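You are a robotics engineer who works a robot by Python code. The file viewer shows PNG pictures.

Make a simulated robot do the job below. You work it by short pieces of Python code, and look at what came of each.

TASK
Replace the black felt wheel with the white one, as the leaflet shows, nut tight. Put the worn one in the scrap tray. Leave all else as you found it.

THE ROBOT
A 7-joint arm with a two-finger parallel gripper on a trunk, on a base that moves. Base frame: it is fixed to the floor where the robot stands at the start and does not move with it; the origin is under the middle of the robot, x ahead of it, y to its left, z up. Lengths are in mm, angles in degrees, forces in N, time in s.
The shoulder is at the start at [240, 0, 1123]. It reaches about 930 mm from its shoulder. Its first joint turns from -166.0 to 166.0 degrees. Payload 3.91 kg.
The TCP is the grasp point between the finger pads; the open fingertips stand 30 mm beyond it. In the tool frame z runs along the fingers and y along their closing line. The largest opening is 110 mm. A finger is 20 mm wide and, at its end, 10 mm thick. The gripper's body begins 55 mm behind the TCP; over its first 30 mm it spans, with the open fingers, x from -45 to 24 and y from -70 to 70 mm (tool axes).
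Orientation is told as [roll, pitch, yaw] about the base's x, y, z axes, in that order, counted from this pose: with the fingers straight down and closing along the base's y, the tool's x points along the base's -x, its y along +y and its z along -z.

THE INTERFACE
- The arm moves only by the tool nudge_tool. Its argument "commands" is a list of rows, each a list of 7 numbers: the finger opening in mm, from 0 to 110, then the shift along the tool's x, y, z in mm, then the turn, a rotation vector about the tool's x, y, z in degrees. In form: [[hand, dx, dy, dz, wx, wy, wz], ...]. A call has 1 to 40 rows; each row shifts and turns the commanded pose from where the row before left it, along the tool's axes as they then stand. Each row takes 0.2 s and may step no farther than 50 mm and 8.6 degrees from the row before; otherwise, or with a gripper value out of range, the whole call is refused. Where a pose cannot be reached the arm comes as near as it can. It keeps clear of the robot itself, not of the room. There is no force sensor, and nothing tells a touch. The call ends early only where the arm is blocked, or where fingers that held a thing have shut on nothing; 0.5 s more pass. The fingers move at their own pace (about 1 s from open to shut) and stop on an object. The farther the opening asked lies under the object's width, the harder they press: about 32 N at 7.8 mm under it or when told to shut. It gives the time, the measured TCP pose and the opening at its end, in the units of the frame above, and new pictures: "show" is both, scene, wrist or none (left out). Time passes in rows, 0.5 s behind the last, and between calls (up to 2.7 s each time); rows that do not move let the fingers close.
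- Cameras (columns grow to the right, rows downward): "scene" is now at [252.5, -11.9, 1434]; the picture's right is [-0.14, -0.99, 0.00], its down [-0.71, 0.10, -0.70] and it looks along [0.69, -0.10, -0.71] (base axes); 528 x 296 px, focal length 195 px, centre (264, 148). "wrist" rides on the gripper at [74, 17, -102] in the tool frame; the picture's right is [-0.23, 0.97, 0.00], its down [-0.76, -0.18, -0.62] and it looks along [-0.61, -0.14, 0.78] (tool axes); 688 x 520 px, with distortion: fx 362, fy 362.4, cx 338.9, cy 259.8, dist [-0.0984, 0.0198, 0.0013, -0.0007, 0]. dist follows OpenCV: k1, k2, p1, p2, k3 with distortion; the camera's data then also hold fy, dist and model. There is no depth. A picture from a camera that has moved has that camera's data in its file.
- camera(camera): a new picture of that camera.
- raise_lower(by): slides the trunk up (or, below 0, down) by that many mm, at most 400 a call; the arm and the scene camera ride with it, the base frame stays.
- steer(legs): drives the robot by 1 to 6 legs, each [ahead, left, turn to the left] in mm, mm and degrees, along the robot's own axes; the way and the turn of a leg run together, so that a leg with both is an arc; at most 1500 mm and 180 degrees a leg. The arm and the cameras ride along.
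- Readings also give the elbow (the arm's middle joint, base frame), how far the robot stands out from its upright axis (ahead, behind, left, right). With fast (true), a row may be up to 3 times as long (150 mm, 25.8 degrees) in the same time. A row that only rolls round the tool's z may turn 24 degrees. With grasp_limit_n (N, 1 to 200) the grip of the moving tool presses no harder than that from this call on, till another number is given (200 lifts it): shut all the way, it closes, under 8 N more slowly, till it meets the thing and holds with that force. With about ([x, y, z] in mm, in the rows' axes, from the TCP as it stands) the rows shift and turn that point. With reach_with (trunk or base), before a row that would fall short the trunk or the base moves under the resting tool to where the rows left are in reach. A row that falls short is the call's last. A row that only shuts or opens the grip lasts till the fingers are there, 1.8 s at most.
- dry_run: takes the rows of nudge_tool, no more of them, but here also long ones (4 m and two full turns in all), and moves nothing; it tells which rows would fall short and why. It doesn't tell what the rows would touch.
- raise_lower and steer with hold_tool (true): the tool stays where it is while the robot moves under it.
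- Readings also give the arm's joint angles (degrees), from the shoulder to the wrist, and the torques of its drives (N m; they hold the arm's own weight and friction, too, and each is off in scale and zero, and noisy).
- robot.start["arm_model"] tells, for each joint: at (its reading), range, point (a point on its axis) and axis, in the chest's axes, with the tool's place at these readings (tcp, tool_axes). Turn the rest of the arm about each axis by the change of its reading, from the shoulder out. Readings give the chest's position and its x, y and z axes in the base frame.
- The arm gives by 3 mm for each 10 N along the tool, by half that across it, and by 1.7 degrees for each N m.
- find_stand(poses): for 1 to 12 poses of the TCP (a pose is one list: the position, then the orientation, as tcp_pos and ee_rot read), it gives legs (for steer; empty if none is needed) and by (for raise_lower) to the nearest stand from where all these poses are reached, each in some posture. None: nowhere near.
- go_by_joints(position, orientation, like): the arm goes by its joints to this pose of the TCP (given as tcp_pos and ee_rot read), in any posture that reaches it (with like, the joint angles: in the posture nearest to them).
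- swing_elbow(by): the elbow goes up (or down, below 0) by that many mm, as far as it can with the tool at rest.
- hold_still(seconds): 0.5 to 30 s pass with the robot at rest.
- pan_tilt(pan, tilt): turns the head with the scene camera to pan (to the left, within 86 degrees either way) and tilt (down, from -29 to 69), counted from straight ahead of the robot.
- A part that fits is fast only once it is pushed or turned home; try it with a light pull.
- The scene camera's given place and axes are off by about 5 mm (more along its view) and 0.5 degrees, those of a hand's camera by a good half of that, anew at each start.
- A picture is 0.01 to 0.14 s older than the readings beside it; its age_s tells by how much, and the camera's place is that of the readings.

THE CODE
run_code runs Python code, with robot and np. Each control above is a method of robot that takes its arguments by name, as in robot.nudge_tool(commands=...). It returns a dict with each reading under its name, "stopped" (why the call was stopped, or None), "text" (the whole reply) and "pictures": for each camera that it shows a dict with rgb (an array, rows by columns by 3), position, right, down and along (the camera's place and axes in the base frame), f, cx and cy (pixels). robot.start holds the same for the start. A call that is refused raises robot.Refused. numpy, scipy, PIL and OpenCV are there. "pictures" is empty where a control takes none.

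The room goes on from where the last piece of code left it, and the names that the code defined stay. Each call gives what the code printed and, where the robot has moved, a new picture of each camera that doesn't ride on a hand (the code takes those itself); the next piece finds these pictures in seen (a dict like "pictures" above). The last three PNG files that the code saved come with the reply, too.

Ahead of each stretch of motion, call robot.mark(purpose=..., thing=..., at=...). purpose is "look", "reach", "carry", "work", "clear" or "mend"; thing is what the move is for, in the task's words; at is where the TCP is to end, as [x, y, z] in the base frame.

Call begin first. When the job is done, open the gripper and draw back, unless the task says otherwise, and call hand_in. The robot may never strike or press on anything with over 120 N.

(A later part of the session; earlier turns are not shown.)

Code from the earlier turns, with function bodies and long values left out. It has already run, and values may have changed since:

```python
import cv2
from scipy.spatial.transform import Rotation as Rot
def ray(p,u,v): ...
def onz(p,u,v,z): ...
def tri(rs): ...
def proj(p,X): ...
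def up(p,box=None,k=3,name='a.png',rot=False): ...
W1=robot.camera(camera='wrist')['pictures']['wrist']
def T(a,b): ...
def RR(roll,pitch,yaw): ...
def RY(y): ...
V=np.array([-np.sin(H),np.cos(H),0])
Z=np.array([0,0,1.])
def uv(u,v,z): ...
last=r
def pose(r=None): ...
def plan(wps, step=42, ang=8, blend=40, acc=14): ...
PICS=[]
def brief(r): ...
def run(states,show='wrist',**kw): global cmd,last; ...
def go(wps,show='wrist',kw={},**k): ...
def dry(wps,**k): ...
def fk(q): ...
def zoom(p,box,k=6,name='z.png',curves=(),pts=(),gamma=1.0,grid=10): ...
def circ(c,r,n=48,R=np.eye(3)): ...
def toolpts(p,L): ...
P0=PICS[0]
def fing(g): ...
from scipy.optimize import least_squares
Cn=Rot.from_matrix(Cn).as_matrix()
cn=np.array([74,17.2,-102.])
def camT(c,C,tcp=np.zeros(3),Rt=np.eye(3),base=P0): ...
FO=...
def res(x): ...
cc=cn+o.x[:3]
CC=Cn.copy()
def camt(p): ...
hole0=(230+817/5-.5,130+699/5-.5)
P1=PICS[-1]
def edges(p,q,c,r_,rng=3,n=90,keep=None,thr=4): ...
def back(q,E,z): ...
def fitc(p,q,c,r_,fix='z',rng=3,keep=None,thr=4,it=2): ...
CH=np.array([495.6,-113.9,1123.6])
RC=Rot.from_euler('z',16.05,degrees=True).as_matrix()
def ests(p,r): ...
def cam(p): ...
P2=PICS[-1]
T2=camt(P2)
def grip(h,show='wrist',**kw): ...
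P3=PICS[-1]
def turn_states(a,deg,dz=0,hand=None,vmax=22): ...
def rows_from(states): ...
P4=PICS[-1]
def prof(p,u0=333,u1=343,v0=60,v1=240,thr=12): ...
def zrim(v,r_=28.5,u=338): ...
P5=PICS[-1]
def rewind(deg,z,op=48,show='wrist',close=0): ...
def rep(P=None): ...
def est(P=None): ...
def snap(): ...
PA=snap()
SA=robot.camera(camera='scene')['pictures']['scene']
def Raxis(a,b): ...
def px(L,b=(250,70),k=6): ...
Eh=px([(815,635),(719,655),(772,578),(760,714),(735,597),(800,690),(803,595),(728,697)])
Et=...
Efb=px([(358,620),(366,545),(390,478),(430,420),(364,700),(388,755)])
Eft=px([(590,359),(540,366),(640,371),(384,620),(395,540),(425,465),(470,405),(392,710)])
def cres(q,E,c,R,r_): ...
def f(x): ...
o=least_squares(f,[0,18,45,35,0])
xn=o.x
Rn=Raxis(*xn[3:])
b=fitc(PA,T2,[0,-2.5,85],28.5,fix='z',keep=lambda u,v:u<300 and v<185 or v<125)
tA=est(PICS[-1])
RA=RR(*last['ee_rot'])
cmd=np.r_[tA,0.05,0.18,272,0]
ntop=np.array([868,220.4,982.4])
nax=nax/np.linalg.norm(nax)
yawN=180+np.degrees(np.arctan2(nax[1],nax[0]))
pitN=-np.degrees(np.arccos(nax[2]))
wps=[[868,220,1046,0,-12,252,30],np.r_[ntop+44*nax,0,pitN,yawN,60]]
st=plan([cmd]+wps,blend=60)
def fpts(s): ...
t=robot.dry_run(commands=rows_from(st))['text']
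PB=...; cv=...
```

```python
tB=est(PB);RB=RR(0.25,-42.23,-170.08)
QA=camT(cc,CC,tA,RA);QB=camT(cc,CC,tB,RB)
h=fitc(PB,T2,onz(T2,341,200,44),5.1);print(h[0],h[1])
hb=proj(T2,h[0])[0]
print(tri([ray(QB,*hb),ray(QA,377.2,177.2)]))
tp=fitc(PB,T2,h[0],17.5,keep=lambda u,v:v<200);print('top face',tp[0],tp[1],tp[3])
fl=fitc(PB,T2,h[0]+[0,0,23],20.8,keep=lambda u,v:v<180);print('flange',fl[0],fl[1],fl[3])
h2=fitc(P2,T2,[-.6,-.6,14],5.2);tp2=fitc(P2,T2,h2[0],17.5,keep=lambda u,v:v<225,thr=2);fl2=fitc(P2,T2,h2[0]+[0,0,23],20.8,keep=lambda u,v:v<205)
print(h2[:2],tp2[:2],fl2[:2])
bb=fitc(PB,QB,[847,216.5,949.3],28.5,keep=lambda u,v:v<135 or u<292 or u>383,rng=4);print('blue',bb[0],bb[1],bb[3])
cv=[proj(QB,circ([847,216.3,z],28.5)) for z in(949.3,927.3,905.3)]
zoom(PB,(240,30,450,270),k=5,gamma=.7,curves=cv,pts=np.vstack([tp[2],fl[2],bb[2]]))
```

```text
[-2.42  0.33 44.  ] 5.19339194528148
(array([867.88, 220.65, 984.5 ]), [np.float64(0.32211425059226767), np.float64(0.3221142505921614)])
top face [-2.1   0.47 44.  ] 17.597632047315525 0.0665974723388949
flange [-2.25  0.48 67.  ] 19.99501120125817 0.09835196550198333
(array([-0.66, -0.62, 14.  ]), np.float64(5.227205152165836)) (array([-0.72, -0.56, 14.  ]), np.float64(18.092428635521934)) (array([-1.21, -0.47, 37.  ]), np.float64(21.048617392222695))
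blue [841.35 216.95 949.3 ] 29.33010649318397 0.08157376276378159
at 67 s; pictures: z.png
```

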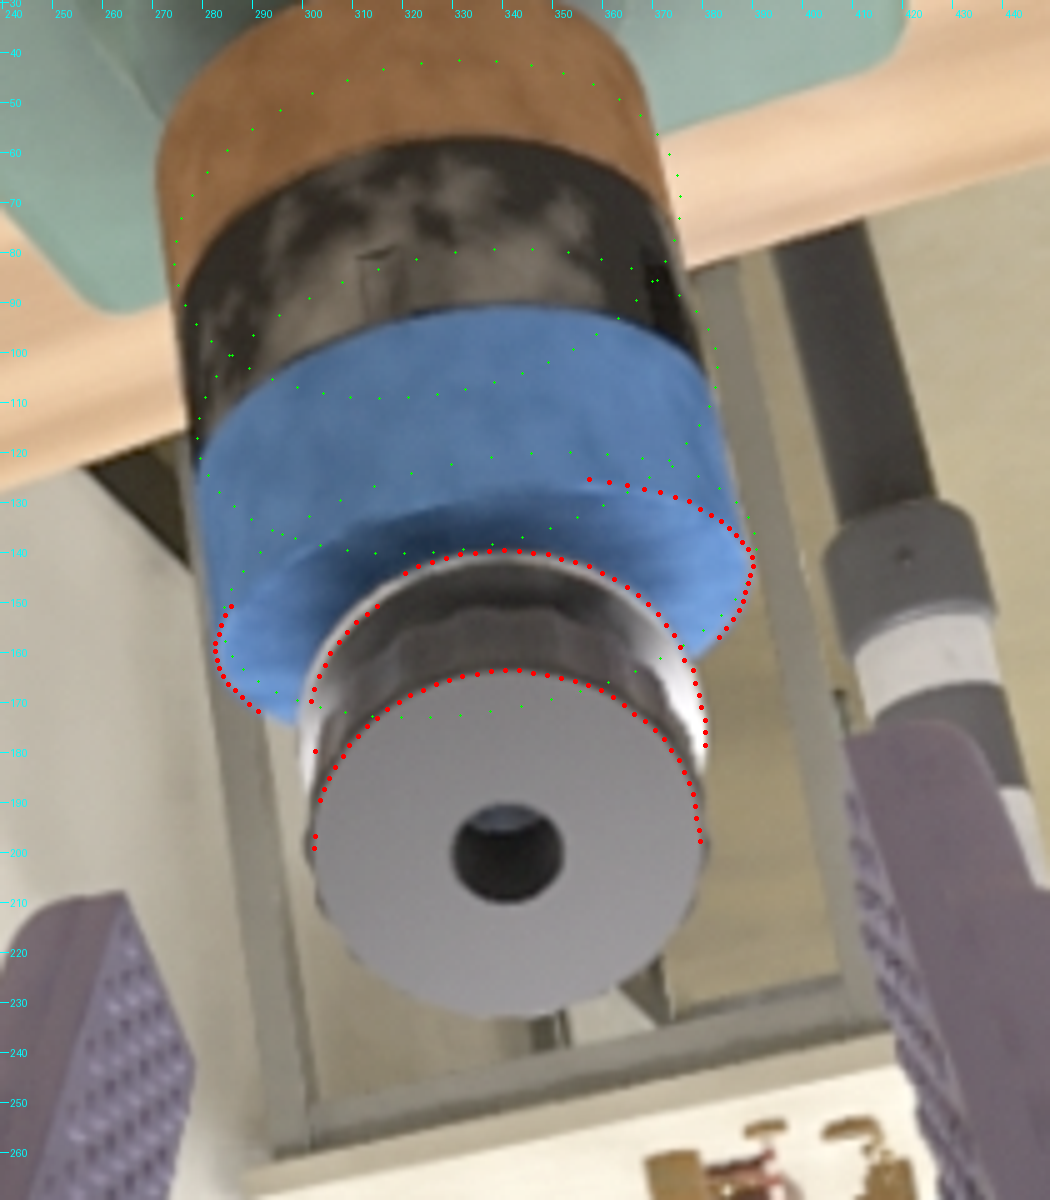

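```python
X,_=tri([ray(QB,*hb),ray(QA,377.2,177.2)]);loc=RB.T@(X-tB);print(loc)
d=np.array([loc[0]+.2,0.6+.3,loc[2]-13.5])
tgt=cmd.copy();tgt[:3]+=RR(*cmd[3:6])@d;tgt[6]=52
go([tgt],acc=6)
PC=PICS[-1];rep()
cv=[proj(T2,circ([-.3,-.3,13.5+d],r_)) for d,r_ in((0,5.2),(0,18.2))]
zoom(PC,(240,100,450,300),k=5,gamma=.7,curves=cv)
```

```text
[-1.44  0.24 42.53]
{'stopped': None, 'time': 68.0, 'tcp_pos': [877.7, 221.2, 993.4], 'ee_rot': [0.3, -42.1, -170.1], 'finger_gap': 53.1, 'joint angles': [25.1, 100.6, -96.6, 95.3, 140.6, -94.6, -106.0], 'joint torques': [-0.56, 13.74, 7.32, -1.29, 0.84, -0.25, -0.05], 'elbow': [946.1, -109.0, 1187.0], 'chest position': [496.0, -113.9, 1124.0]}
 cmd [877.11 221.12 994.35   0.   -42.   190.18  52.  ]  err [ 0.59  0.08 -0.95]
 tcp [877.7 221.2 993.4]  from cam [877.12 221.71 993.96]  fk [877.77 221.3  993.55] [   0.35  -42.23 -170.2 ]
[65.65, 72.97, 89.3, 106.13, 149.32, 162.76, 165.59, 177.12, 194.21, 224.23] [121.68, 85.96]
(array([-0.62, -0.2 , 14.  ]), np.float64(5.148970181157725))
at 68 s; pictures: scene, z.png
```

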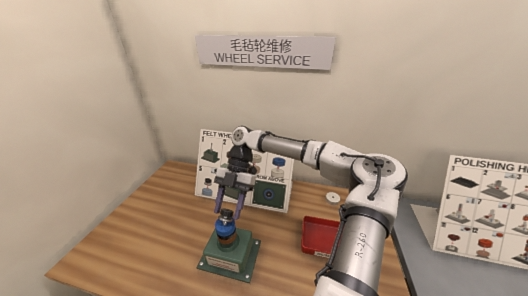

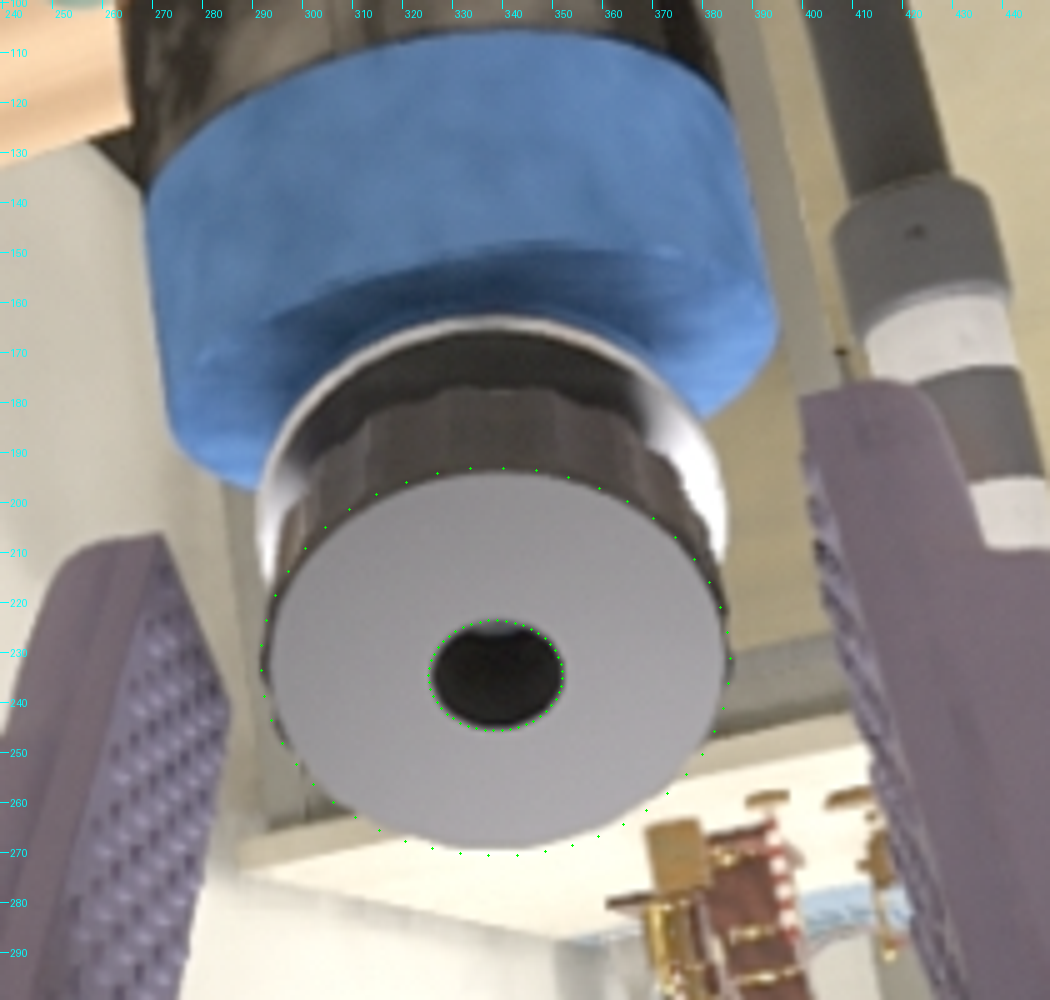

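```python
grip(0);rep()
if last['finger_gap']>33:
    a=cmd.copy();a[:3]+=nax*8+Z*1.5
    b=a.copy();b[:3]+=nax*10+Z*22;b[4]=-34
    robot.mark(purpose='mend',thing='nut',at=list(b[:3]))
    go([a,b],acc=3,blend=5,step=20,ang=6)
PD=PICS[-1];rep()
zoom(PD,(220,30,460,300),k=4,gamma=.7,curves=cv)
```

```text
{'stopped': None, 'time': 68.9, 'tcp_pos': [877.3, 221.5, 993.8], 'ee_rot': [0.3, -42.1, -170.1], 'finger_gap': 37.2, 'joint angles': [25.1, 100.6, -96.5, 95.3, 140.6, -94.6, -106.0], 'joint torques': [0.04, 14.7, 7.07, -1.26, 0.83, -0.26, -0.06], 'elbow': [946.1, -109.0, 1187.0], 'chest position': [495.9, -113.9, 1124.0]}
 cmd [877.11 221.12 994.35   0.   -42.   190.18   0.  ]  err [ 0.19  0.38 -0.55]
 tcp [877.3 221.5 993.8]  from cam [876.72 222.01 994.36]  fk [877.71 221.61 994.15] [   0.22  -42.2  -170.1 ]
[64.6, 71.98, 88.19, 104.97, 148.75, 153.57, 161.73, 164.38, 175.99, 193.05, 223.13] [124.44, 88.1]
(array([-0.22,  0.22, 14.  ]), np.float64(5.135620306843315))
{'stopped': None, 'time': 70.8, 'tcp_pos': [889.9, 222.6, 1031.5], 'ee_rot': [0.0, -34.0, -169.8], 'finger_gap': 37.2, 'joint angles': [26.2, 105.7, -92.9, 96.5, 138.3, -94.4, -104.8], 'joint torques': [0.58, 13.98, 7.48, -1.68, 0.8, -0.13, -0.1], 'elbow': [938.9, -113.9, 1219.5], 'chest position': [494.9, -114.5, 1125.2]}
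 cmd [ 888.97  223.25 1031.23    0.    -34.    190.18    0.  ]  err [ 0.93 -0.65  0.27]
 tcp [ 889.9  222.6 1031.5]  from cam [ 888.54  223.36 1031.32]  fk [ 889.42  222.84 1030.5 ] [  -0.02  -34.14 -169.89]
[62.56, 74.7, 105.6, 129.92, 134.93, 138.21, 144.28, 147.2, 153.09, 156.04, 158.74, 161.74, 164.43, 176.0, 193.08, 223.35] [86.94, 49.72, 43.54, 39.72, 33.08]
(array([-0.23,  0.23, 14.  ]), np.float64(5.13277525238595))
at 71 s; pictures: scene, z.png
```

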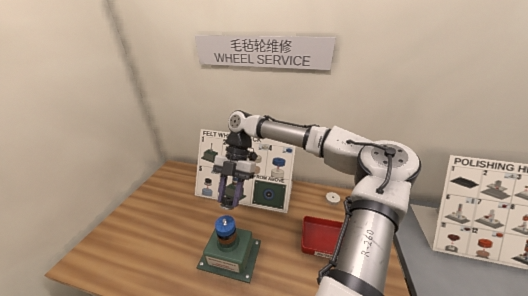

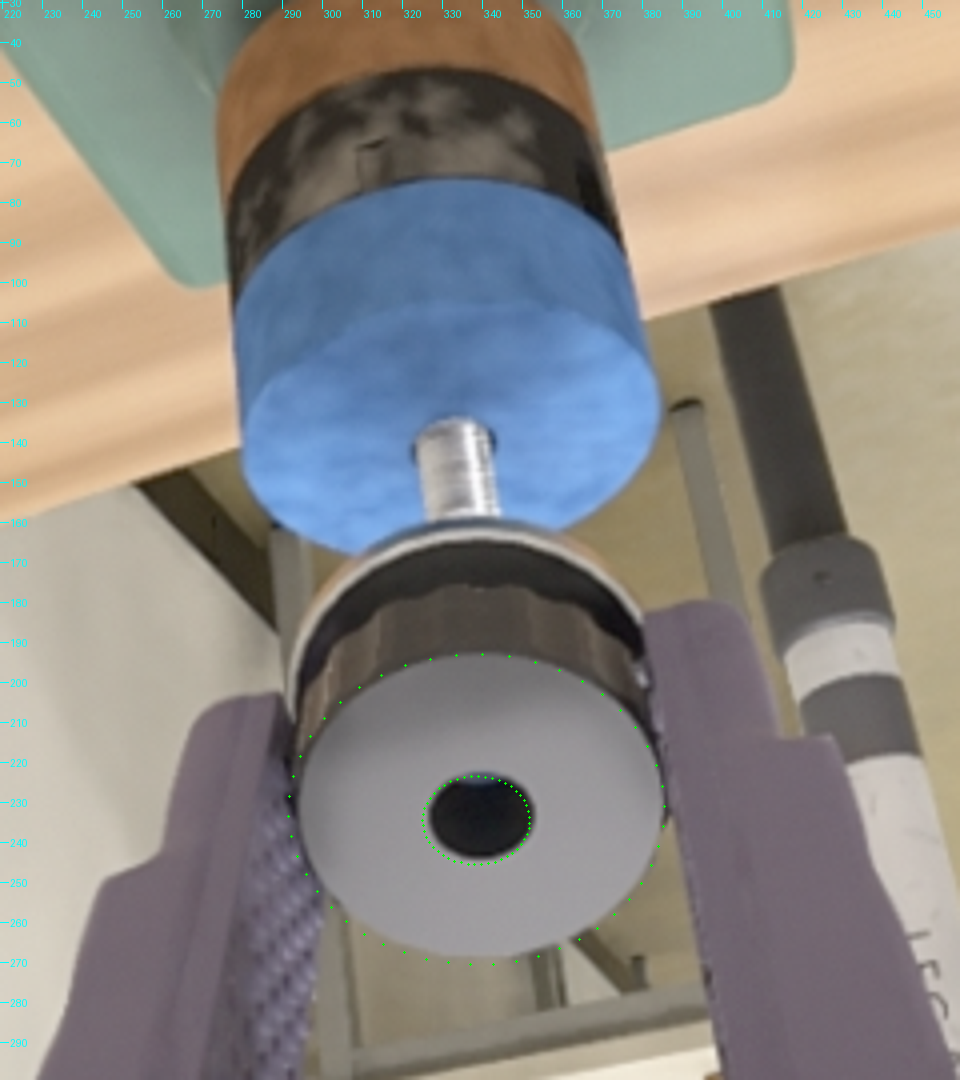

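```python
_run=run
def run(states,show='wrist',**kw):
    r=_run(states,show,**kw)
    if 'wrist' in r['pictures']: PICS[-1]['q']=r['joint angles']
    return r
P0['q']=[31.2,109.1,-76.7,140.3,101.1,-87.9,110.7];P1['q']=[30.0,107.0,-83.6,121.3,107.9,-86.5,147.8];P2['q']=[29.7,106.9,-87.5,123.5,105.7,-82.8,159.1]
P4['q']=[29.0,99.9,-83.9,123.4,101.7,-89.7,90.7];P5['q']=[27.3,89.5,-78.1,123.5,96.5,-100.4,-155.6]
PA['q']=[27.4,95.4,-74.5,121.3,102.8,-100.1,-160.1];PB['q']=[23.9,101.5,-95.3,90.5,141.6,-98.4,-107.3];PC['q']=[25.1,100.6,-96.6,95.3,140.6,-94.6,-106.0];PD['q']=last['joint angles'];W1['q']=[114.3,92.7,-62.6,112.9,104.0,-113.9,2.3]
def ppose(p):
    t,Rm,_,_=fk(p['q']);Rc=np.stack([p['right'],p['down'],p['along']],1)@Cn.T
    R=Rot.from_matrix(np.array([RR(*p['rot']),RC@Rm,Rc])).mean().as_matrix()
    return (p['tcp']+p['position']-R@cn+CH+RC@t)/3,R
def cam(p): return camT(cc,CC,*ppose(p))
def arc(p,z,rng=3.5,half=75,r_=28.1,cxy=(847,216.5)):
    q=cam(p);c=np.r_[cxy,z];pts=circ(c,r_,90);uvs=proj(q,pts);dv=(q['position']-c)[:2];dv/=np.linalg.norm(dv)
    ok=((pts-c)[:,:2]@dv/r_)>np.cos(np.radians(half));S={tuple(x) for x in uvs[ok]}
    return edges(p,q,c,r_,rng,keep=lambda u,v:(u,v) in S and v>4)
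VW=dict(P0=P0,P1=P1,P2=P2,PA=PA,PB=PB,PC=PC,PD=PD);OB={}
for n,p in VW.items():
    OB[n]=[(k,arc(p,951.7-19.3*k,half=60 if n=='PA' else 70)) for k in (1,2,3)]
OB['PD'].append((0,edges(PD,cam(PD),[847,216.5,951.7],28.1,keep=lambda u,v:(u<305 and v>148) or (u>365 and v>132))))
OB['PA'].append((0,edges(PA,cam(PA),[847,216.5,951.7],28.1,keep=lambda u,v:(u<305 and v>148))))
OB['P0'].append((0,edges(P0,cam(P0),[847,217.5,951.7],28.1,keep=lambda u,v:(u<357 and v>240) or (u>423 and 228<v<248))))
OB['P1'].append((0,edges(P1,cam(P1),[847,215.5,951.7],28.1,keep=lambda u,v:150<v<195)))
names=list(VW);PP={n:ppose(VW[n]) for n in names}
def rays_c(E):
    K=np.array([[362,0,338.9],[0,362.4,259.8],[0,0,1]]);xy=cv2.undistortPointsIter(np.array(E,float).reshape(-1,1,2),K,np.array(P0['dist']),None,None,(3,100,1e-9))[:,0]
    return np.c_[xy,np.ones(len(xy))]
def pixres(q,E,c,r_):
    U_=proj(q,circ(c,r_,360));d=E[:,None]-U_[None];j=(d**2).sum(2).argmin(1);t=U_[(j+1)%360]-U_[j-1];t/=np.linalg.norm(t,axis=1)[:,None];dd=d[np.arange(len(E)),j]
    return dd[:,0]*t[:,1]-dd[:,1]*t[:,0]
holes=dict(P0=hole0,P1=tuple(proj(T2,fitc(P1,T2,onz(T2,323,194.3,41),5.2)[0])[0]),P2=tuple(proj(T2,h2[0])[0]))
def unpack(x):
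    c=cn+x[:3];C=Rot.from_rotvec(x[3:6],degrees=True).as_matrix()@Cn;Q={}
    for i,n in enumerate(names):
        e=x[14+6*i:20+6*i];Q[n]=camT(c,C,PP[n][0]+e[:3],Rot.from_rotvec(e[3:],degrees=True).as_matrix()@PP[n][1])
    return c,C,Q
def gres(x):
    c,C,Q=unpack(x);sx,sy,zb,th,rw,zn,fw,fz=x[6:14];out=[x[:3]/3,x[3:6]/.3,[(fz-30)/1.]]
    for i,n in enumerate(names):
        e=x[14+6*i:20+6*i];out+=[e[:3]/.5,e[3:]/.1]
        for k,E in OB[n]:
            if len(E): out.append(pixres(Q[n],E,[sx,sy,zb-th*k],rw)/1.2)
        if n in holes: out.append((proj(Q[n],[sx,sy,zn])[0]-holes[n])/.4)
    q=camT(c,C)
    out+=[(proj(q,[s2*fw,s1*g/2,fz])[0]-[u,v])/.8 for g,s1,s2,u,v in FO]
    return np.concatenate(out)
x0=np.r_[cc-cn,0,0,0,847,216.5,951.7,19.3,28.1,975,9.5,30,np.zeros(6*len(names))]
o=least_squares(gres,x0,loss='soft_l1');print(o.x[:14]);print(np.sqrt(np.diag(np.linalg.inv(o.jac.T@o.jac)))[:14]);print(o.x[14:].reshape(-1,6),np.std(o.fun))
c_,C_,QQ=unpack(o.x)
print('leaf corner',tri([ray(QQ['P0'],687.5-819/2,519.5-498/2),ray(QQ['PA'],1171/2-.5,291/2-.5),ray(camT(c_,C_,*ppose(W1)),1294/2-.5,487/2-.5)]))
print('bolt',tri([ray(QQ['P0'],687.5-483/2,519.5-977/2),ray(QQ['PA'],474/2-.5,85/2-.5)]))
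print('plate corner',tri([ray(QQ['P0'],687.5-461/2,519.5-1024/2),ray(QQ['PA'],436/2-.5,73/2-.5)]))
```

```text
[  4.01   0.53  -0.63  -0.13  -0.08  -0.   846.58 216.89 951.71  19.62
  28.31 977.88   9.49  29.74]
[0.46 0.47 0.94 0.11 0.14 0.16 0.33 0.25 0.68 0.13 0.12 0.72 0.21 0.86]
[[ 0.88 -0.09  0.35  0.02 -0.05 -0.02]
 [-0.4   0.66  0.05  0.03  0.03 -0.  ]
 [ 0.04  0.05  0.34  0.03 -0.01 -0.  ]
 [-0.13 -0.39  0.15  0.03  0.02  0.  ]
 [ 0.22 -0.27 -0.98 -0.01 -0.02  0.01]
 [-0.18  0.08 -0.32  0.    0.02 -0.  ]
 [-0.07  0.12 -0.05 -0.    0.05 -0.  ]] 0.6522289741216265
leaf corner (array([1095.57,  119.29,  780.81]), [np.float64(3.335470874464909), np.float64(1.5812349616256325), np.float64(2.0464015854064557)])
bolt (array([772.72, 275.3 , 794.25]), [np.float64(0.1439582212441264), np.float64(0.14395822124414487)])
plate corner (array([756.61, 282.61, 786.77]), [np.float64(0.39031927301225233), np.float64(0.3903192730121675)])
at 71 s; pictures: none, as the robot has not moved
```

```python
cc,CC=c_,C_;TT=camT(cc,CC)
SP=np.array([846.6,216.8])
NP=uv(865,-205,0)
wps=[np.r_[NP[:2],1015,0,-3,125,0],np.r_[NP[:2],832,0,0,106,0]]
st=plan([cmd]+wps,blend=90,step=34,ang=7,acc=10)
t=robot.dry_run(commands=rows_from(st))['text'];print(len(st),t)
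if 'every row' in t:
    robot.mark(purpose='carry',thing='nut',at=[NP[0],NP[1],818])
    run(st);PE=PICS[-1];print(ppose(PE)[0]);rep()
    up(PE,k=2,name='w.png')
```

```text
19 every row is in reach
{'stopped': None, 'time': 74.9, 'tcp_pos': [887.1, 41.9, 831.9], 'ee_rot': [0.2, 0.0, 106.1], 'finger_gap': 37.2, 'joint angles': [56.2, 99.9, -110.8, 135.9, 82.0, -68.6, -10.7], 'joint torques': [0.29, 11.05, 5.17, 0.72, 0.03, 0.03, -0.12], 'elbow': [885.1, -291.5, 1176.0], 'chest position': [494.9, -114.5, 1124.8]}
 cmd [887.92  42.92 832.     0.    -0.   106.     0.  ]  err [-0.82 -1.02 -0.1 ]
[887.46  42.85 831.69]
 tcp [887.1  41.9 831.9]  from cam [886.96  43.57 831.84]  fk [888.22  43.22 831.45] [  0.15   0.11 106.13]
[158.27, 161.68, 164.34, 175.96, 190.05, 193.26, 225.07] []
(array([-0.24,  0.17, 14.  ]), np.float64(5.126947408364577))
at 75 s; pictures: scene, w.png
```

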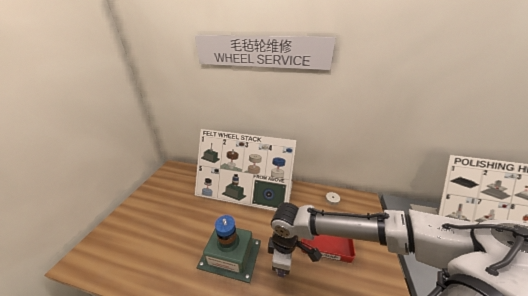

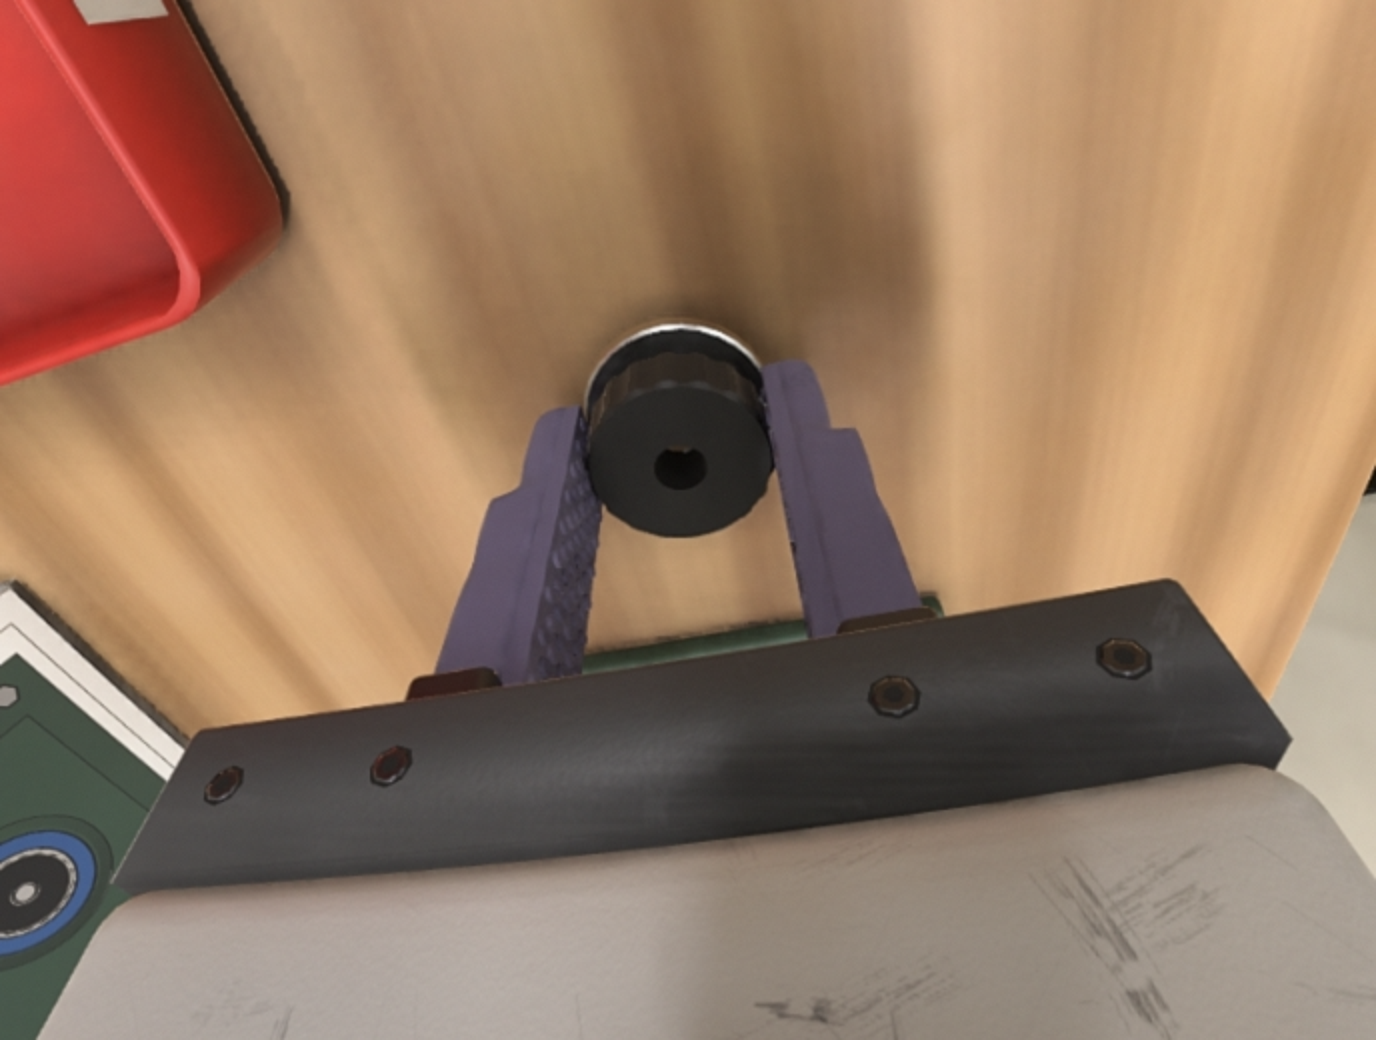

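```python
QE=cam(PE)
print('leaf corner',tri([ray(QE,12/2,586/2),ray(QQ['PA'],1171/2-.5,291/2-.5),ray(cam(W1),1294/2-.5,487/2-.5)]))
print('plate corner',tri([ray(QE,935/2,596/2),ray(QQ['P0'],687.5-884/2,519.5-919/2)]))
go([np.r_[NP[:2],817,0,0,106,0]],acc=3);print(ppose(PICS[-1])[0]);rep()
zoom(PICS[-1],(240,100,450,300),k=4,gamma=.7)
```

```text
leaf corner (array([1093.94,  119.08,  780.82]), [np.float64(2.27567334944645), np.float64(0.5415433082692105), np.float64(2.016956382213036)])
plate corner (array([806.99, 111.66, 781.12]), [np.float64(0.9445368762752597), np.float64(0.944536876275557)])
{'stopped': None, 'time': 76.0, 'tcp_pos': [886.5, 42.3, 817.8], 'ee_rot': [0.3, 0.0, 106.1], 'finger_gap': 37.2, 'joint angles': [55.6, 98.6, -112.7, 135.2, 80.1, -68.2, -10.3], 'joint torques': [-0.67, 10.04, 2.63, 0.88, 0.27, 0.04, -0.01], 'elbow': [885.5, -287.4, 1164.7], 'chest position': [494.4, -114.7, 1125.1]}
 cmd [887.92  42.92 817.     0.     0.   106.     0.  ]  err [-1.42 -0.62  0.8 ]
[886.51  43.   818.78]
 tcp [886.5  42.3 817.8]  from cam [885.39  43.82 820.51]  fk [887.56  43.09 818.17] [  0.39   0.17 106.09]
[161.66, 164.44, 175.77, 190.12, 193.36, 225.03] []
(array([-0.26,  0.13, 14.  ]), np.float64(5.128733366862085))
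at 76 s; pictures: scene, z.png
```

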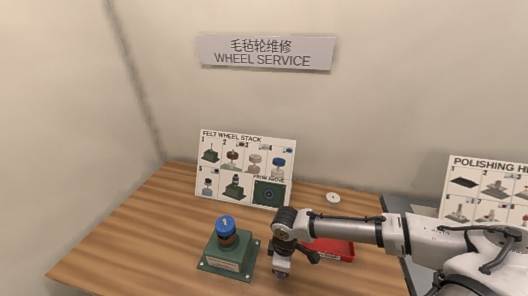

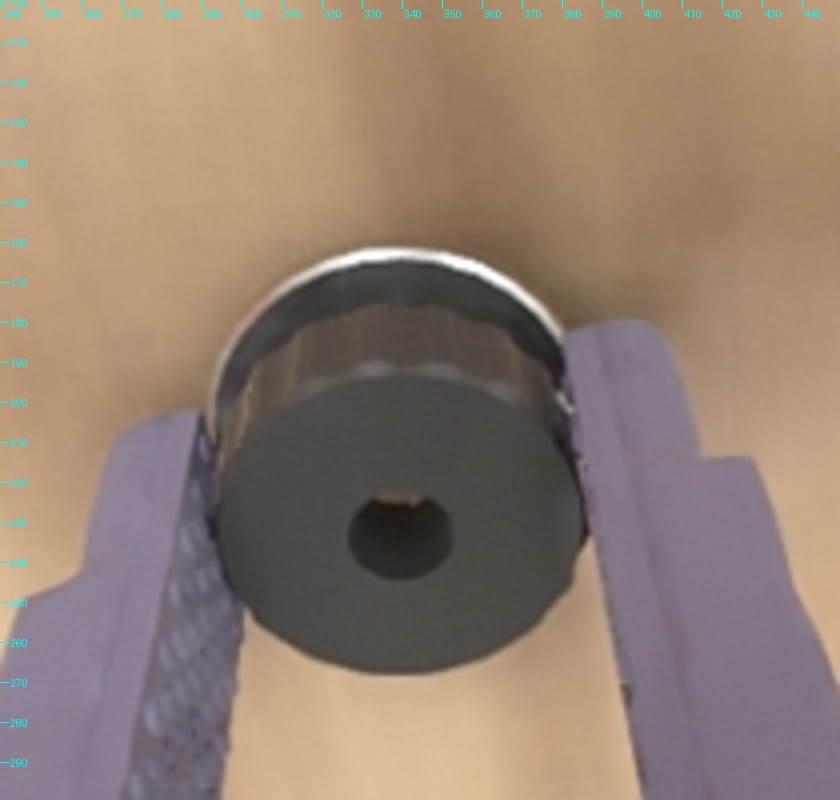

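```python
robot.mark(purpose='clear',thing='nut',at=[NP[0],NP[1],880])
grip(56);PN=PICS[-1];print(ppose(PN)[0],fitc(PN,TT,[0,0,12],5.1)[:2])
robot.mark(purpose='reach',thing='blue felt wheel',at=[SP[0],SP[1],965])
wps=[np.r_[NP[:2],870,0,0,106,56],np.r_[NP[:2]+V[:2]*30,1024,0,0,62,66],np.r_[SP,1024,0,0,20,76],np.r_[SP,965,0,0,16,76]]
st=plan([cmd]+wps,blend=[20,70,30],acc=10)
def stackclear(st,ztop=951.7):
    m=1e9
    for a,b in zip(st[:-1],st[1:]):
        for t in np.linspace(0,1,8):
            s=a+(b-a)*t;L=np.array([[x,sy*(s[6]/2+k),30] for x in(-10,0,10) for sy in(-1,1) for k in(0,10)]);P=s[:3]+L@RR(*s[3:6]).T
            rr=np.linalg.norm(P[:,:2]-SP,axis=1)
            for R_,zt in((28.5,ztop),(5,972)): m=min(m,np.hypot(np.maximum(rr-R_,0),np.maximum(P[:,2]-zt,0)).min())
    return m
t=robot.dry_run(commands=rows_from(st))['text'];print(len(st),t,stackclear(st))
if 'every row' in t and stackclear(st)>8:
    run(st);PF=PICS[-1];print(ppose(PF)[0])
    cv=[proj(TT,circ([0,0,13.3+d],r_)) for d,r_ in((0,5.2),(0,28.3),(19.6,28.3),(-17,5))]
    zoom(PF,(220,90,470,320),k=5,gamma=.7,curves=cv)
```

```text
{'stopped': None, 'time': 76.7, 'tcp_pos': [887.1, 42.4, 816.5], 'ee_rot': [-0.3, 0.1, 106.2], 'finger_gap': 56.3, 'joint angles': [55.7, 98.4, -113.1, 135.5, 78.9, -67.9, -9.8], 'joint torques': [0.24, 11.61, 5.3, 0.88, 0.02, 0.01, -0.03], 'elbow': [888.7, -291.8, 1165.1], 'chest position': [494.7, -114.5, 1124.7]}
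 cmd [887.92  42.92 817.     0.     0.   106.    56.  ]  err [-0.82 -0.52 -0.5 ]
[886.61  43.24 816.23] (array([-0.97, -0.46, 12.  ]), np.float64(5.2140530600833435))
18 every row is in reach 9.499999999999979
{'stopped': None, 'time': 80.5, 'tcp_pos': [845.9, 217.7, 964.4], 'ee_rot': [-0.3, 0.1, 15.7], 'finger_gap': 74.0, 'joint angles': [28.6, 106.2, -91.2, 124.0, 103.1, -80.3, 94.4], 'joint torques': [-0.74, 11.25, 6.07, -1.6, 0.07, 0.07, -0.02], 'elbow': [937.4, -126.8, 1223.0], 'chest position': [496.2, -113.5, 1123.2]}
 cmd [846.6 216.8 965.    0.    0.   16.   76. ]  err [-0.7  0.9 -0.6]
[846.01 218.07 964.11]
at 81 s; pictures: scene, z.png
```

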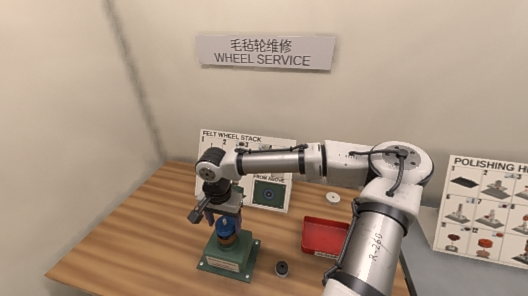

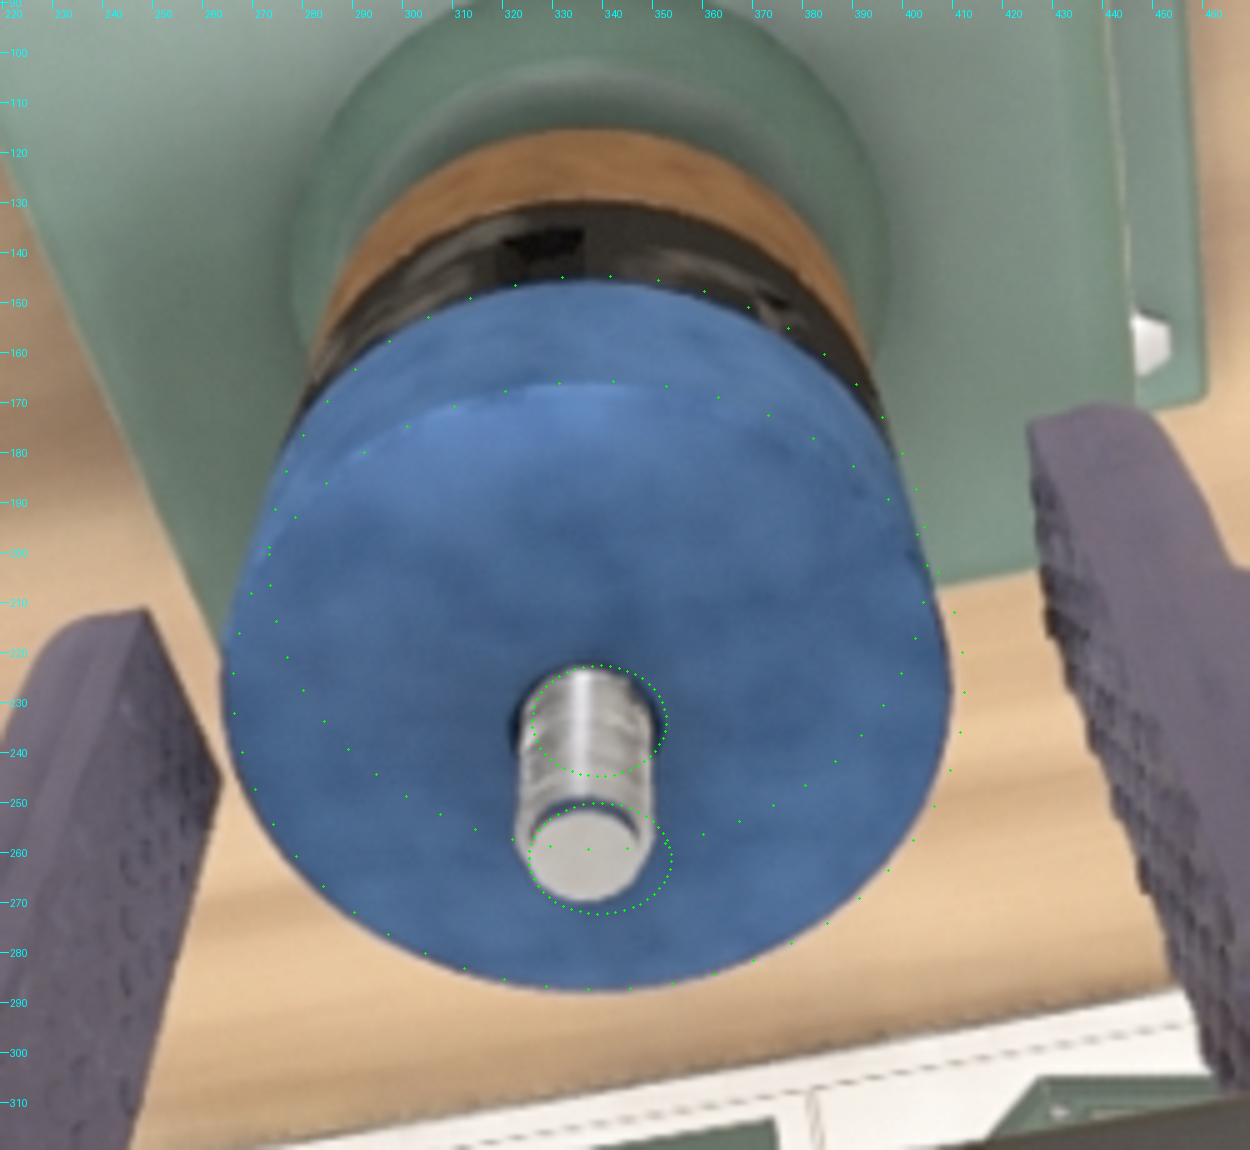

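```python
print(fitc(PF,TT,[0,-.9,13],28.3,keep=lambda u,v:v>225)[:2],fitc(PF,TT,[0,-.9,-4],3.9)[:2])
a=cmd.copy();a[:2]+=[.2,-.7];a[6]=64;b=a.copy();b[6]=0
run(np.array([cmd,a,b]));PG=PICS[-1];print(ppose(PG)[0])
print(fitc(PG,TT,[0,0,13],28.3,keep=lambda u,v:v>255)[:2],fitc(PG,TT,[0,0,-4],3.9)[:2])
if last['finger_gap']>50:
    robot.mark(purpose='carry',thing='blue felt wheel',at=[SP[0],SP[1],1016])
    a=cmd.copy();a[2]+=16
    go([a],acc=3,step=8);PH=PICS[-1];print(ppose(PH)[0])
    print(fitc(PH,TT,[0,0,13],28.3,keep=lambda u,v:v>255)[:2])
zoom(PG,(220,90,470,320),k=4,gamma=.7,curves=cv,name='z2.png')
zoom(PICS[-1],(220,90,470,320),k=4,gamma=.7,curves=cv)
```

```text
(array([ 0.21, -0.95, 13.  ]), np.float64(28.323477655170162)) (array([ 0.73, -0.97, -4.  ]), np.float64(3.9386466558982516))
{'stopped': None, 'time': 82.3, 'tcp_pos': [847.2, 216.1, 962.8], 'ee_rot': [-0.1, 0.3, 15.7], 'finger_gap': 56.9, 'joint angles': [28.9, 106.0, -91.1, 124.1, 103.0, -80.2, 94.3], 'joint torques': [-0.26, 11.65, 6.33, -1.71, 0.13, -0.04, -0.07], 'elbow': [935.8, -127.8, 1223.8], 'chest position': [496.2, -113.5, 1123.2]}
 cmd [846.8 216.1 965.    0.    0.   16.    0. ]  err [ 0.4 -0.  -2.2]
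[846.57 217.22 963.71]
(array([-0.18,  0.07, 13.  ]), np.float64(28.264809409588807)) (array([ 0.71, -0.26, -4.  ]), np.float64(3.948177901266353))
{'stopped': None, 'time': 83.5, 'tcp_pos': [846.7, 215.0, 980.0], 'ee_rot': [-0.1, 0.3, 15.7], 'finger_gap': 56.9, 'joint angles': [29.4, 106.8, -88.9, 123.8, 104.9, -81.7, 93.9], 'joint torques': [-0.68, 12.07, 6.81, -2.42, 0.22, -0.11, -0.03], 'elbow': [930.8, -131.4, 1229.4], 'chest position': [496.2, -113.5, 1123.2]}
 cmd [846.8 216.1 981.    0.    0.   16.    0. ]  err [-0.1 -1.1 -1. ]
[846.57 216.23 980.59]
(array([-0.2 ,  0.07, 13.  ]), np.float64(28.251948811395657))
at 84 s; pictures: scene, z2.png, z.png
```

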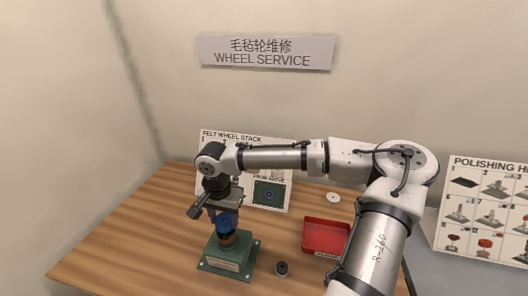

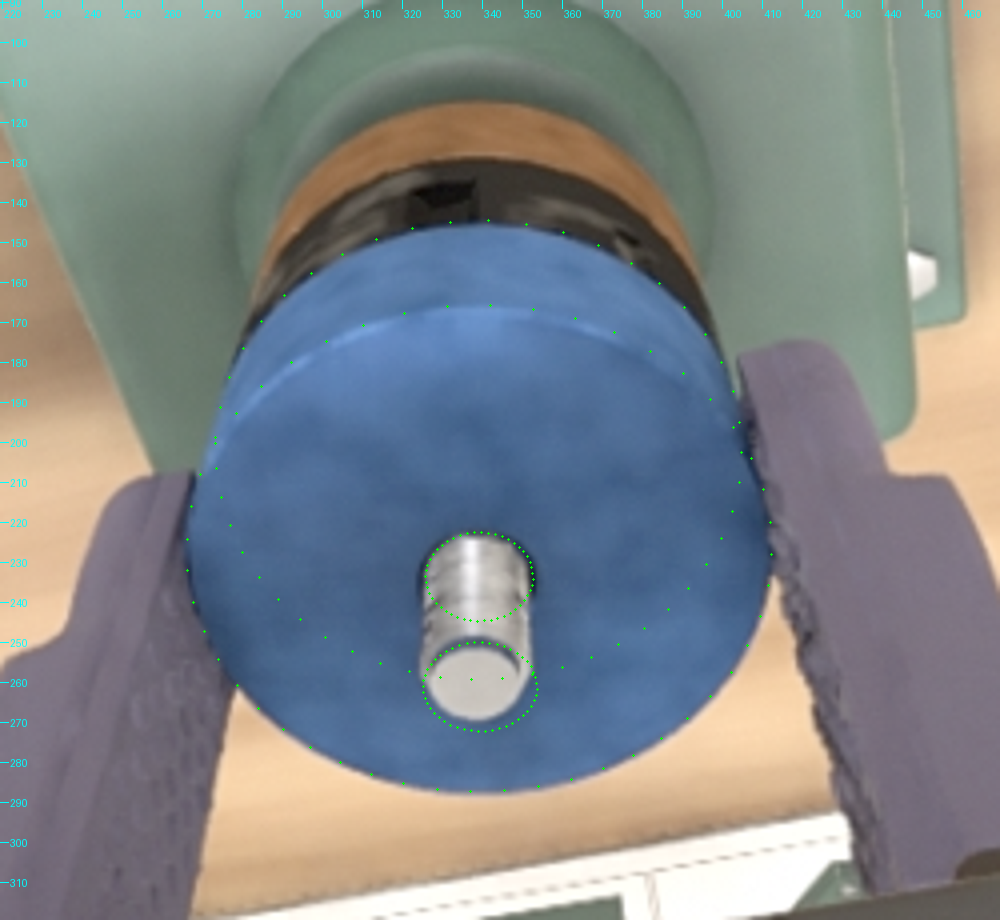

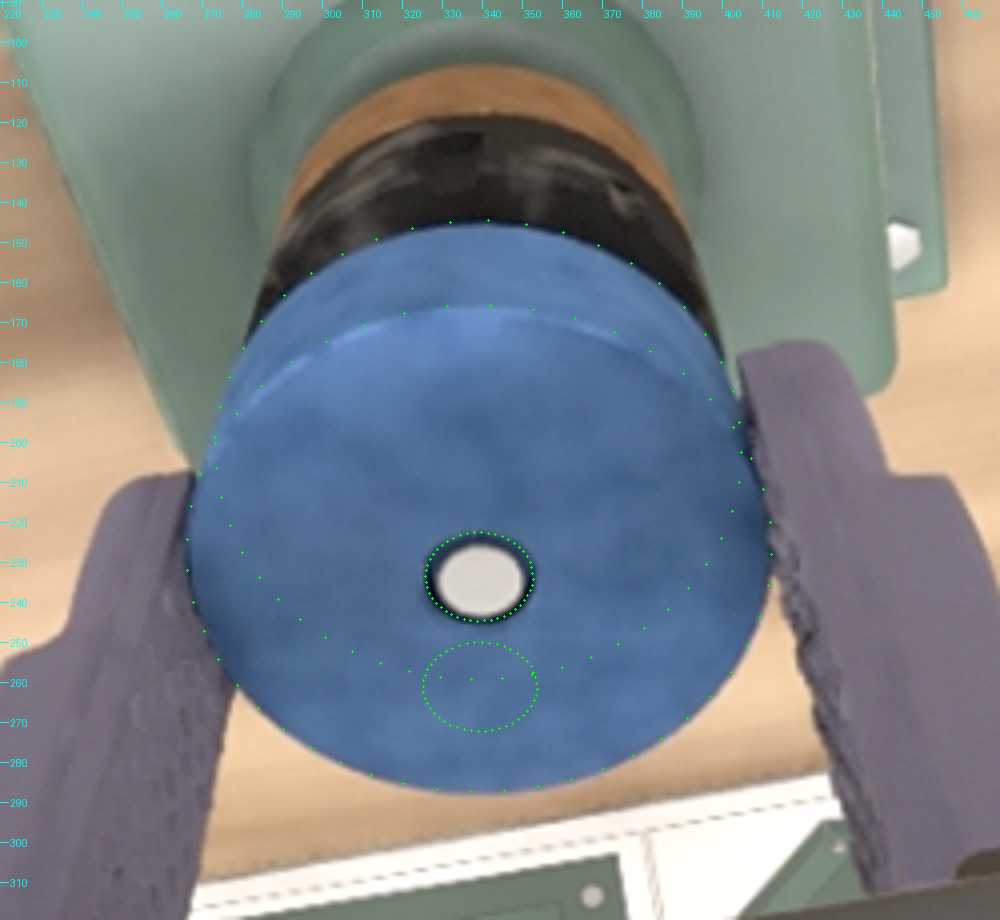

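```python
def vert(a,zs): 
    o=[]
    for z in zs: b=np.array(a,float).copy();b[2]=z;o.append(b)
    return np.array(o)
BP=uv(850,-315,0)
s1=np.vstack([cmd,vert(cmd,[984,989,995,1001,1008])])
s2=plan([s1[-1],np.r_[cmd[:2],1034,0,0,16,0],np.r_[BP[:2],1005,0,0,16,0],np.r_[BP[:2],820,0,0,16,0]],blend=[20,90],step=36,acc=10)
st=np.vstack([s1,s2[1:],vert(s2[-1],[815,812])])
t=robot.dry_run(commands=rows_from(st))['text'];print(len(st),t)
if 'every row' in t:
    robot.mark(purpose='carry',thing='blue felt wheel',at=[BP[0],BP[1],812])
    run(st);PI=PICS[-1];print(ppose(PI)[0]);print(fitc(PI,TT,[0,0,13],28.3,keep=lambda u,v:v>255)[:2])
    up(PI,k=1.5,name='w.png')
```

```text
24 every row is in reach
{'stopped': None, 'time': 88.5, 'tcp_pos': [901.9, -67.3, 812.8], 'ee_rot': [-0.1, 0.3, 15.7], 'finger_gap': 56.9, 'joint angles': [81.4, 84.8, -108.3, 136.9, 73.0, -81.7, 58.0], 'joint torques': [0.5, 10.45, 5.38, 1.85, 0.12, 0.04, -0.11], 'elbow': [772.7, -398.4, 1078.0], 'chest position': [495.6, -114.3, 1124.8]}
 cmd [904.02 -66.93 812.     0.     0.    16.     0.  ]  err [-2.12 -0.37  0.8 ]
[902.03 -67.27 812.25]
(array([-0.27,  0.06, 13.  ]), np.float64(28.25443736039145))
at 89 s; pictures: scene, w.png
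```

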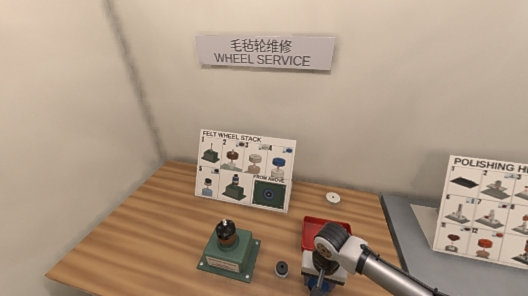

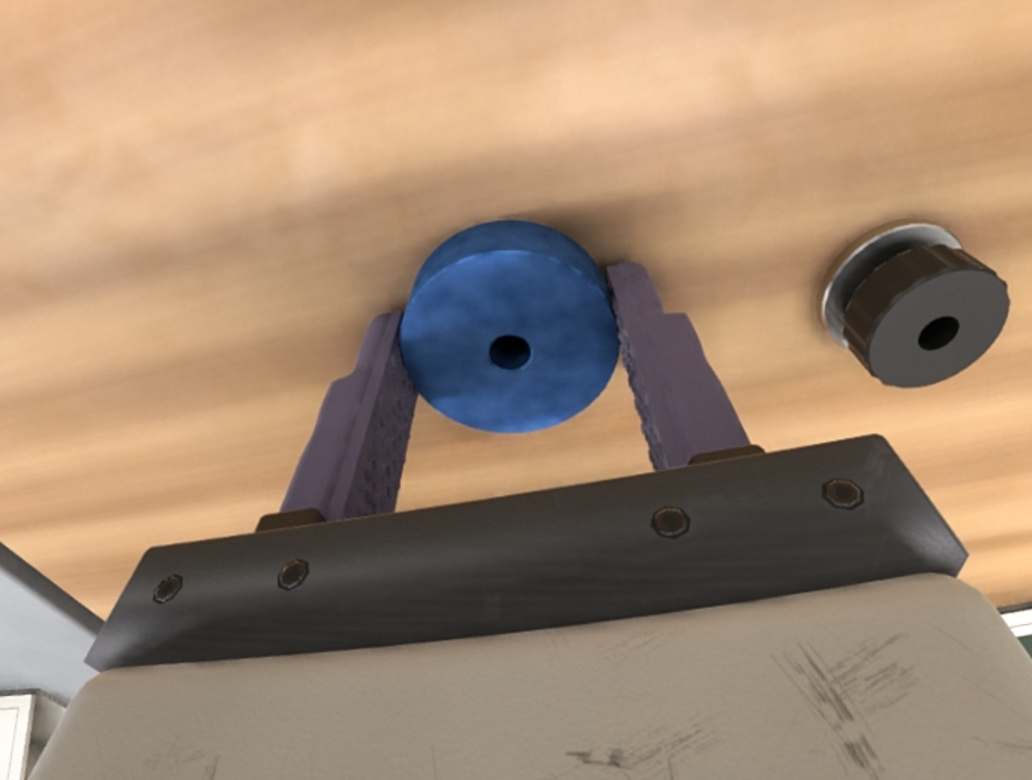

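```python
robot.mark(purpose='clear',thing='blue felt wheel',at=[BP[0],BP[1],870])
grip(76);PJ=PICS[-1];print(ppose(PJ)[0],fitc(PJ,TT,[0,0,13],28.3,keep=lambda u,v:v>225)[:2])
SC=np.array([846.8,215.9])
robot.mark(purpose='reach',thing='black felt wheel',at=[SC[0],SC[1],945])
wps=[np.r_[BP[:2],880,0,0,16,76],np.r_[BP[:2]+V[:2]*110,1020,0,0,16,76],np.r_[SC,1020,0,0,16,76],np.r_[SC,945.5,0,0,16,76]]
st=plan([cmd]+wps,blend=[35,70,30],acc=10)
t=robot.dry_run(commands=rows_from(st))['text'];print(len(st),t,stackclear(st,932))
if 'every row' in t and stackclear(st,932)>8:
    run(st);PK=PICS[-1];print(ppose(PK)[0])
    print(fitc(PK,TT,[0,0,13],28.3,keep=lambda u,v:v>225)[:2],fitc(PK,TT,[0,0,-23.5],3.9)[:2])
    cv=[proj(TT,circ([0,0,13+d],r_)) for d,r_ in((0,28.3),(19.6,28.3),(-36.5,4))]
    zoom(PK,(220,90,470,330),k=4,gamma=.7,curves=cv)
```

```text
{'stopped': None, 'time': 89.3, 'tcp_pos': [901.9, -67.4, 812.8], 'ee_rot': [-0.1, 0.3, 15.7], 'finger_gap': 76.0, 'joint angles': [81.4, 84.8, -108.3, 136.9, 73.0, -81.7, 58.0], 'joint torques': [-0.03, 10.73, 5.27, 1.85, 0.12, -0.05, -0.05], 'elbow': [772.7, -398.4, 1078.0], 'chest position': [495.6, -114.3, 1124.8]}
 cmd [904.02 -66.93 812.     0.     0.    16.    76.  ]  err [-2.12 -0.47  0.8 ]
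[902.03 -67.33 812.25] (array([ 0.3 ,  0.16, 13.  ]), np.float64(28.17464201547589))
16 every row is in reach 8.579779020234213
{'stopped': None, 'time': 92.8, 'tcp_pos': [845.2, 216.0, 945.3], 'ee_rot': [-0.1, 0.3, 15.7], 'finger_gap': 76.0, 'joint angles': [28.7, 99.7, -90.9, 124.7, 97.7, -83.9, 95.9], 'joint torques': [0.47, 12.09, 6.83, -1.05, 0.14, 0.0, -0.04], 'elbow': [947.4, -130.6, 1183.9], 'chest position': [495.6, -114.3, 1125.3]}
 cmd [846.8 215.9 945.5   0.    0.   16.   76. ]  err [-1.6  0.1 -0.2]
[845.52 215.74 944.81]
(array([ 0.01,  1.01, 13.  ]), np.float64(27.884523509709144)) (array([  1.29,   0.78, -23.5 ]), np.float64(3.7954675742888693))
at 93 s; pictures: scene, z.png
```

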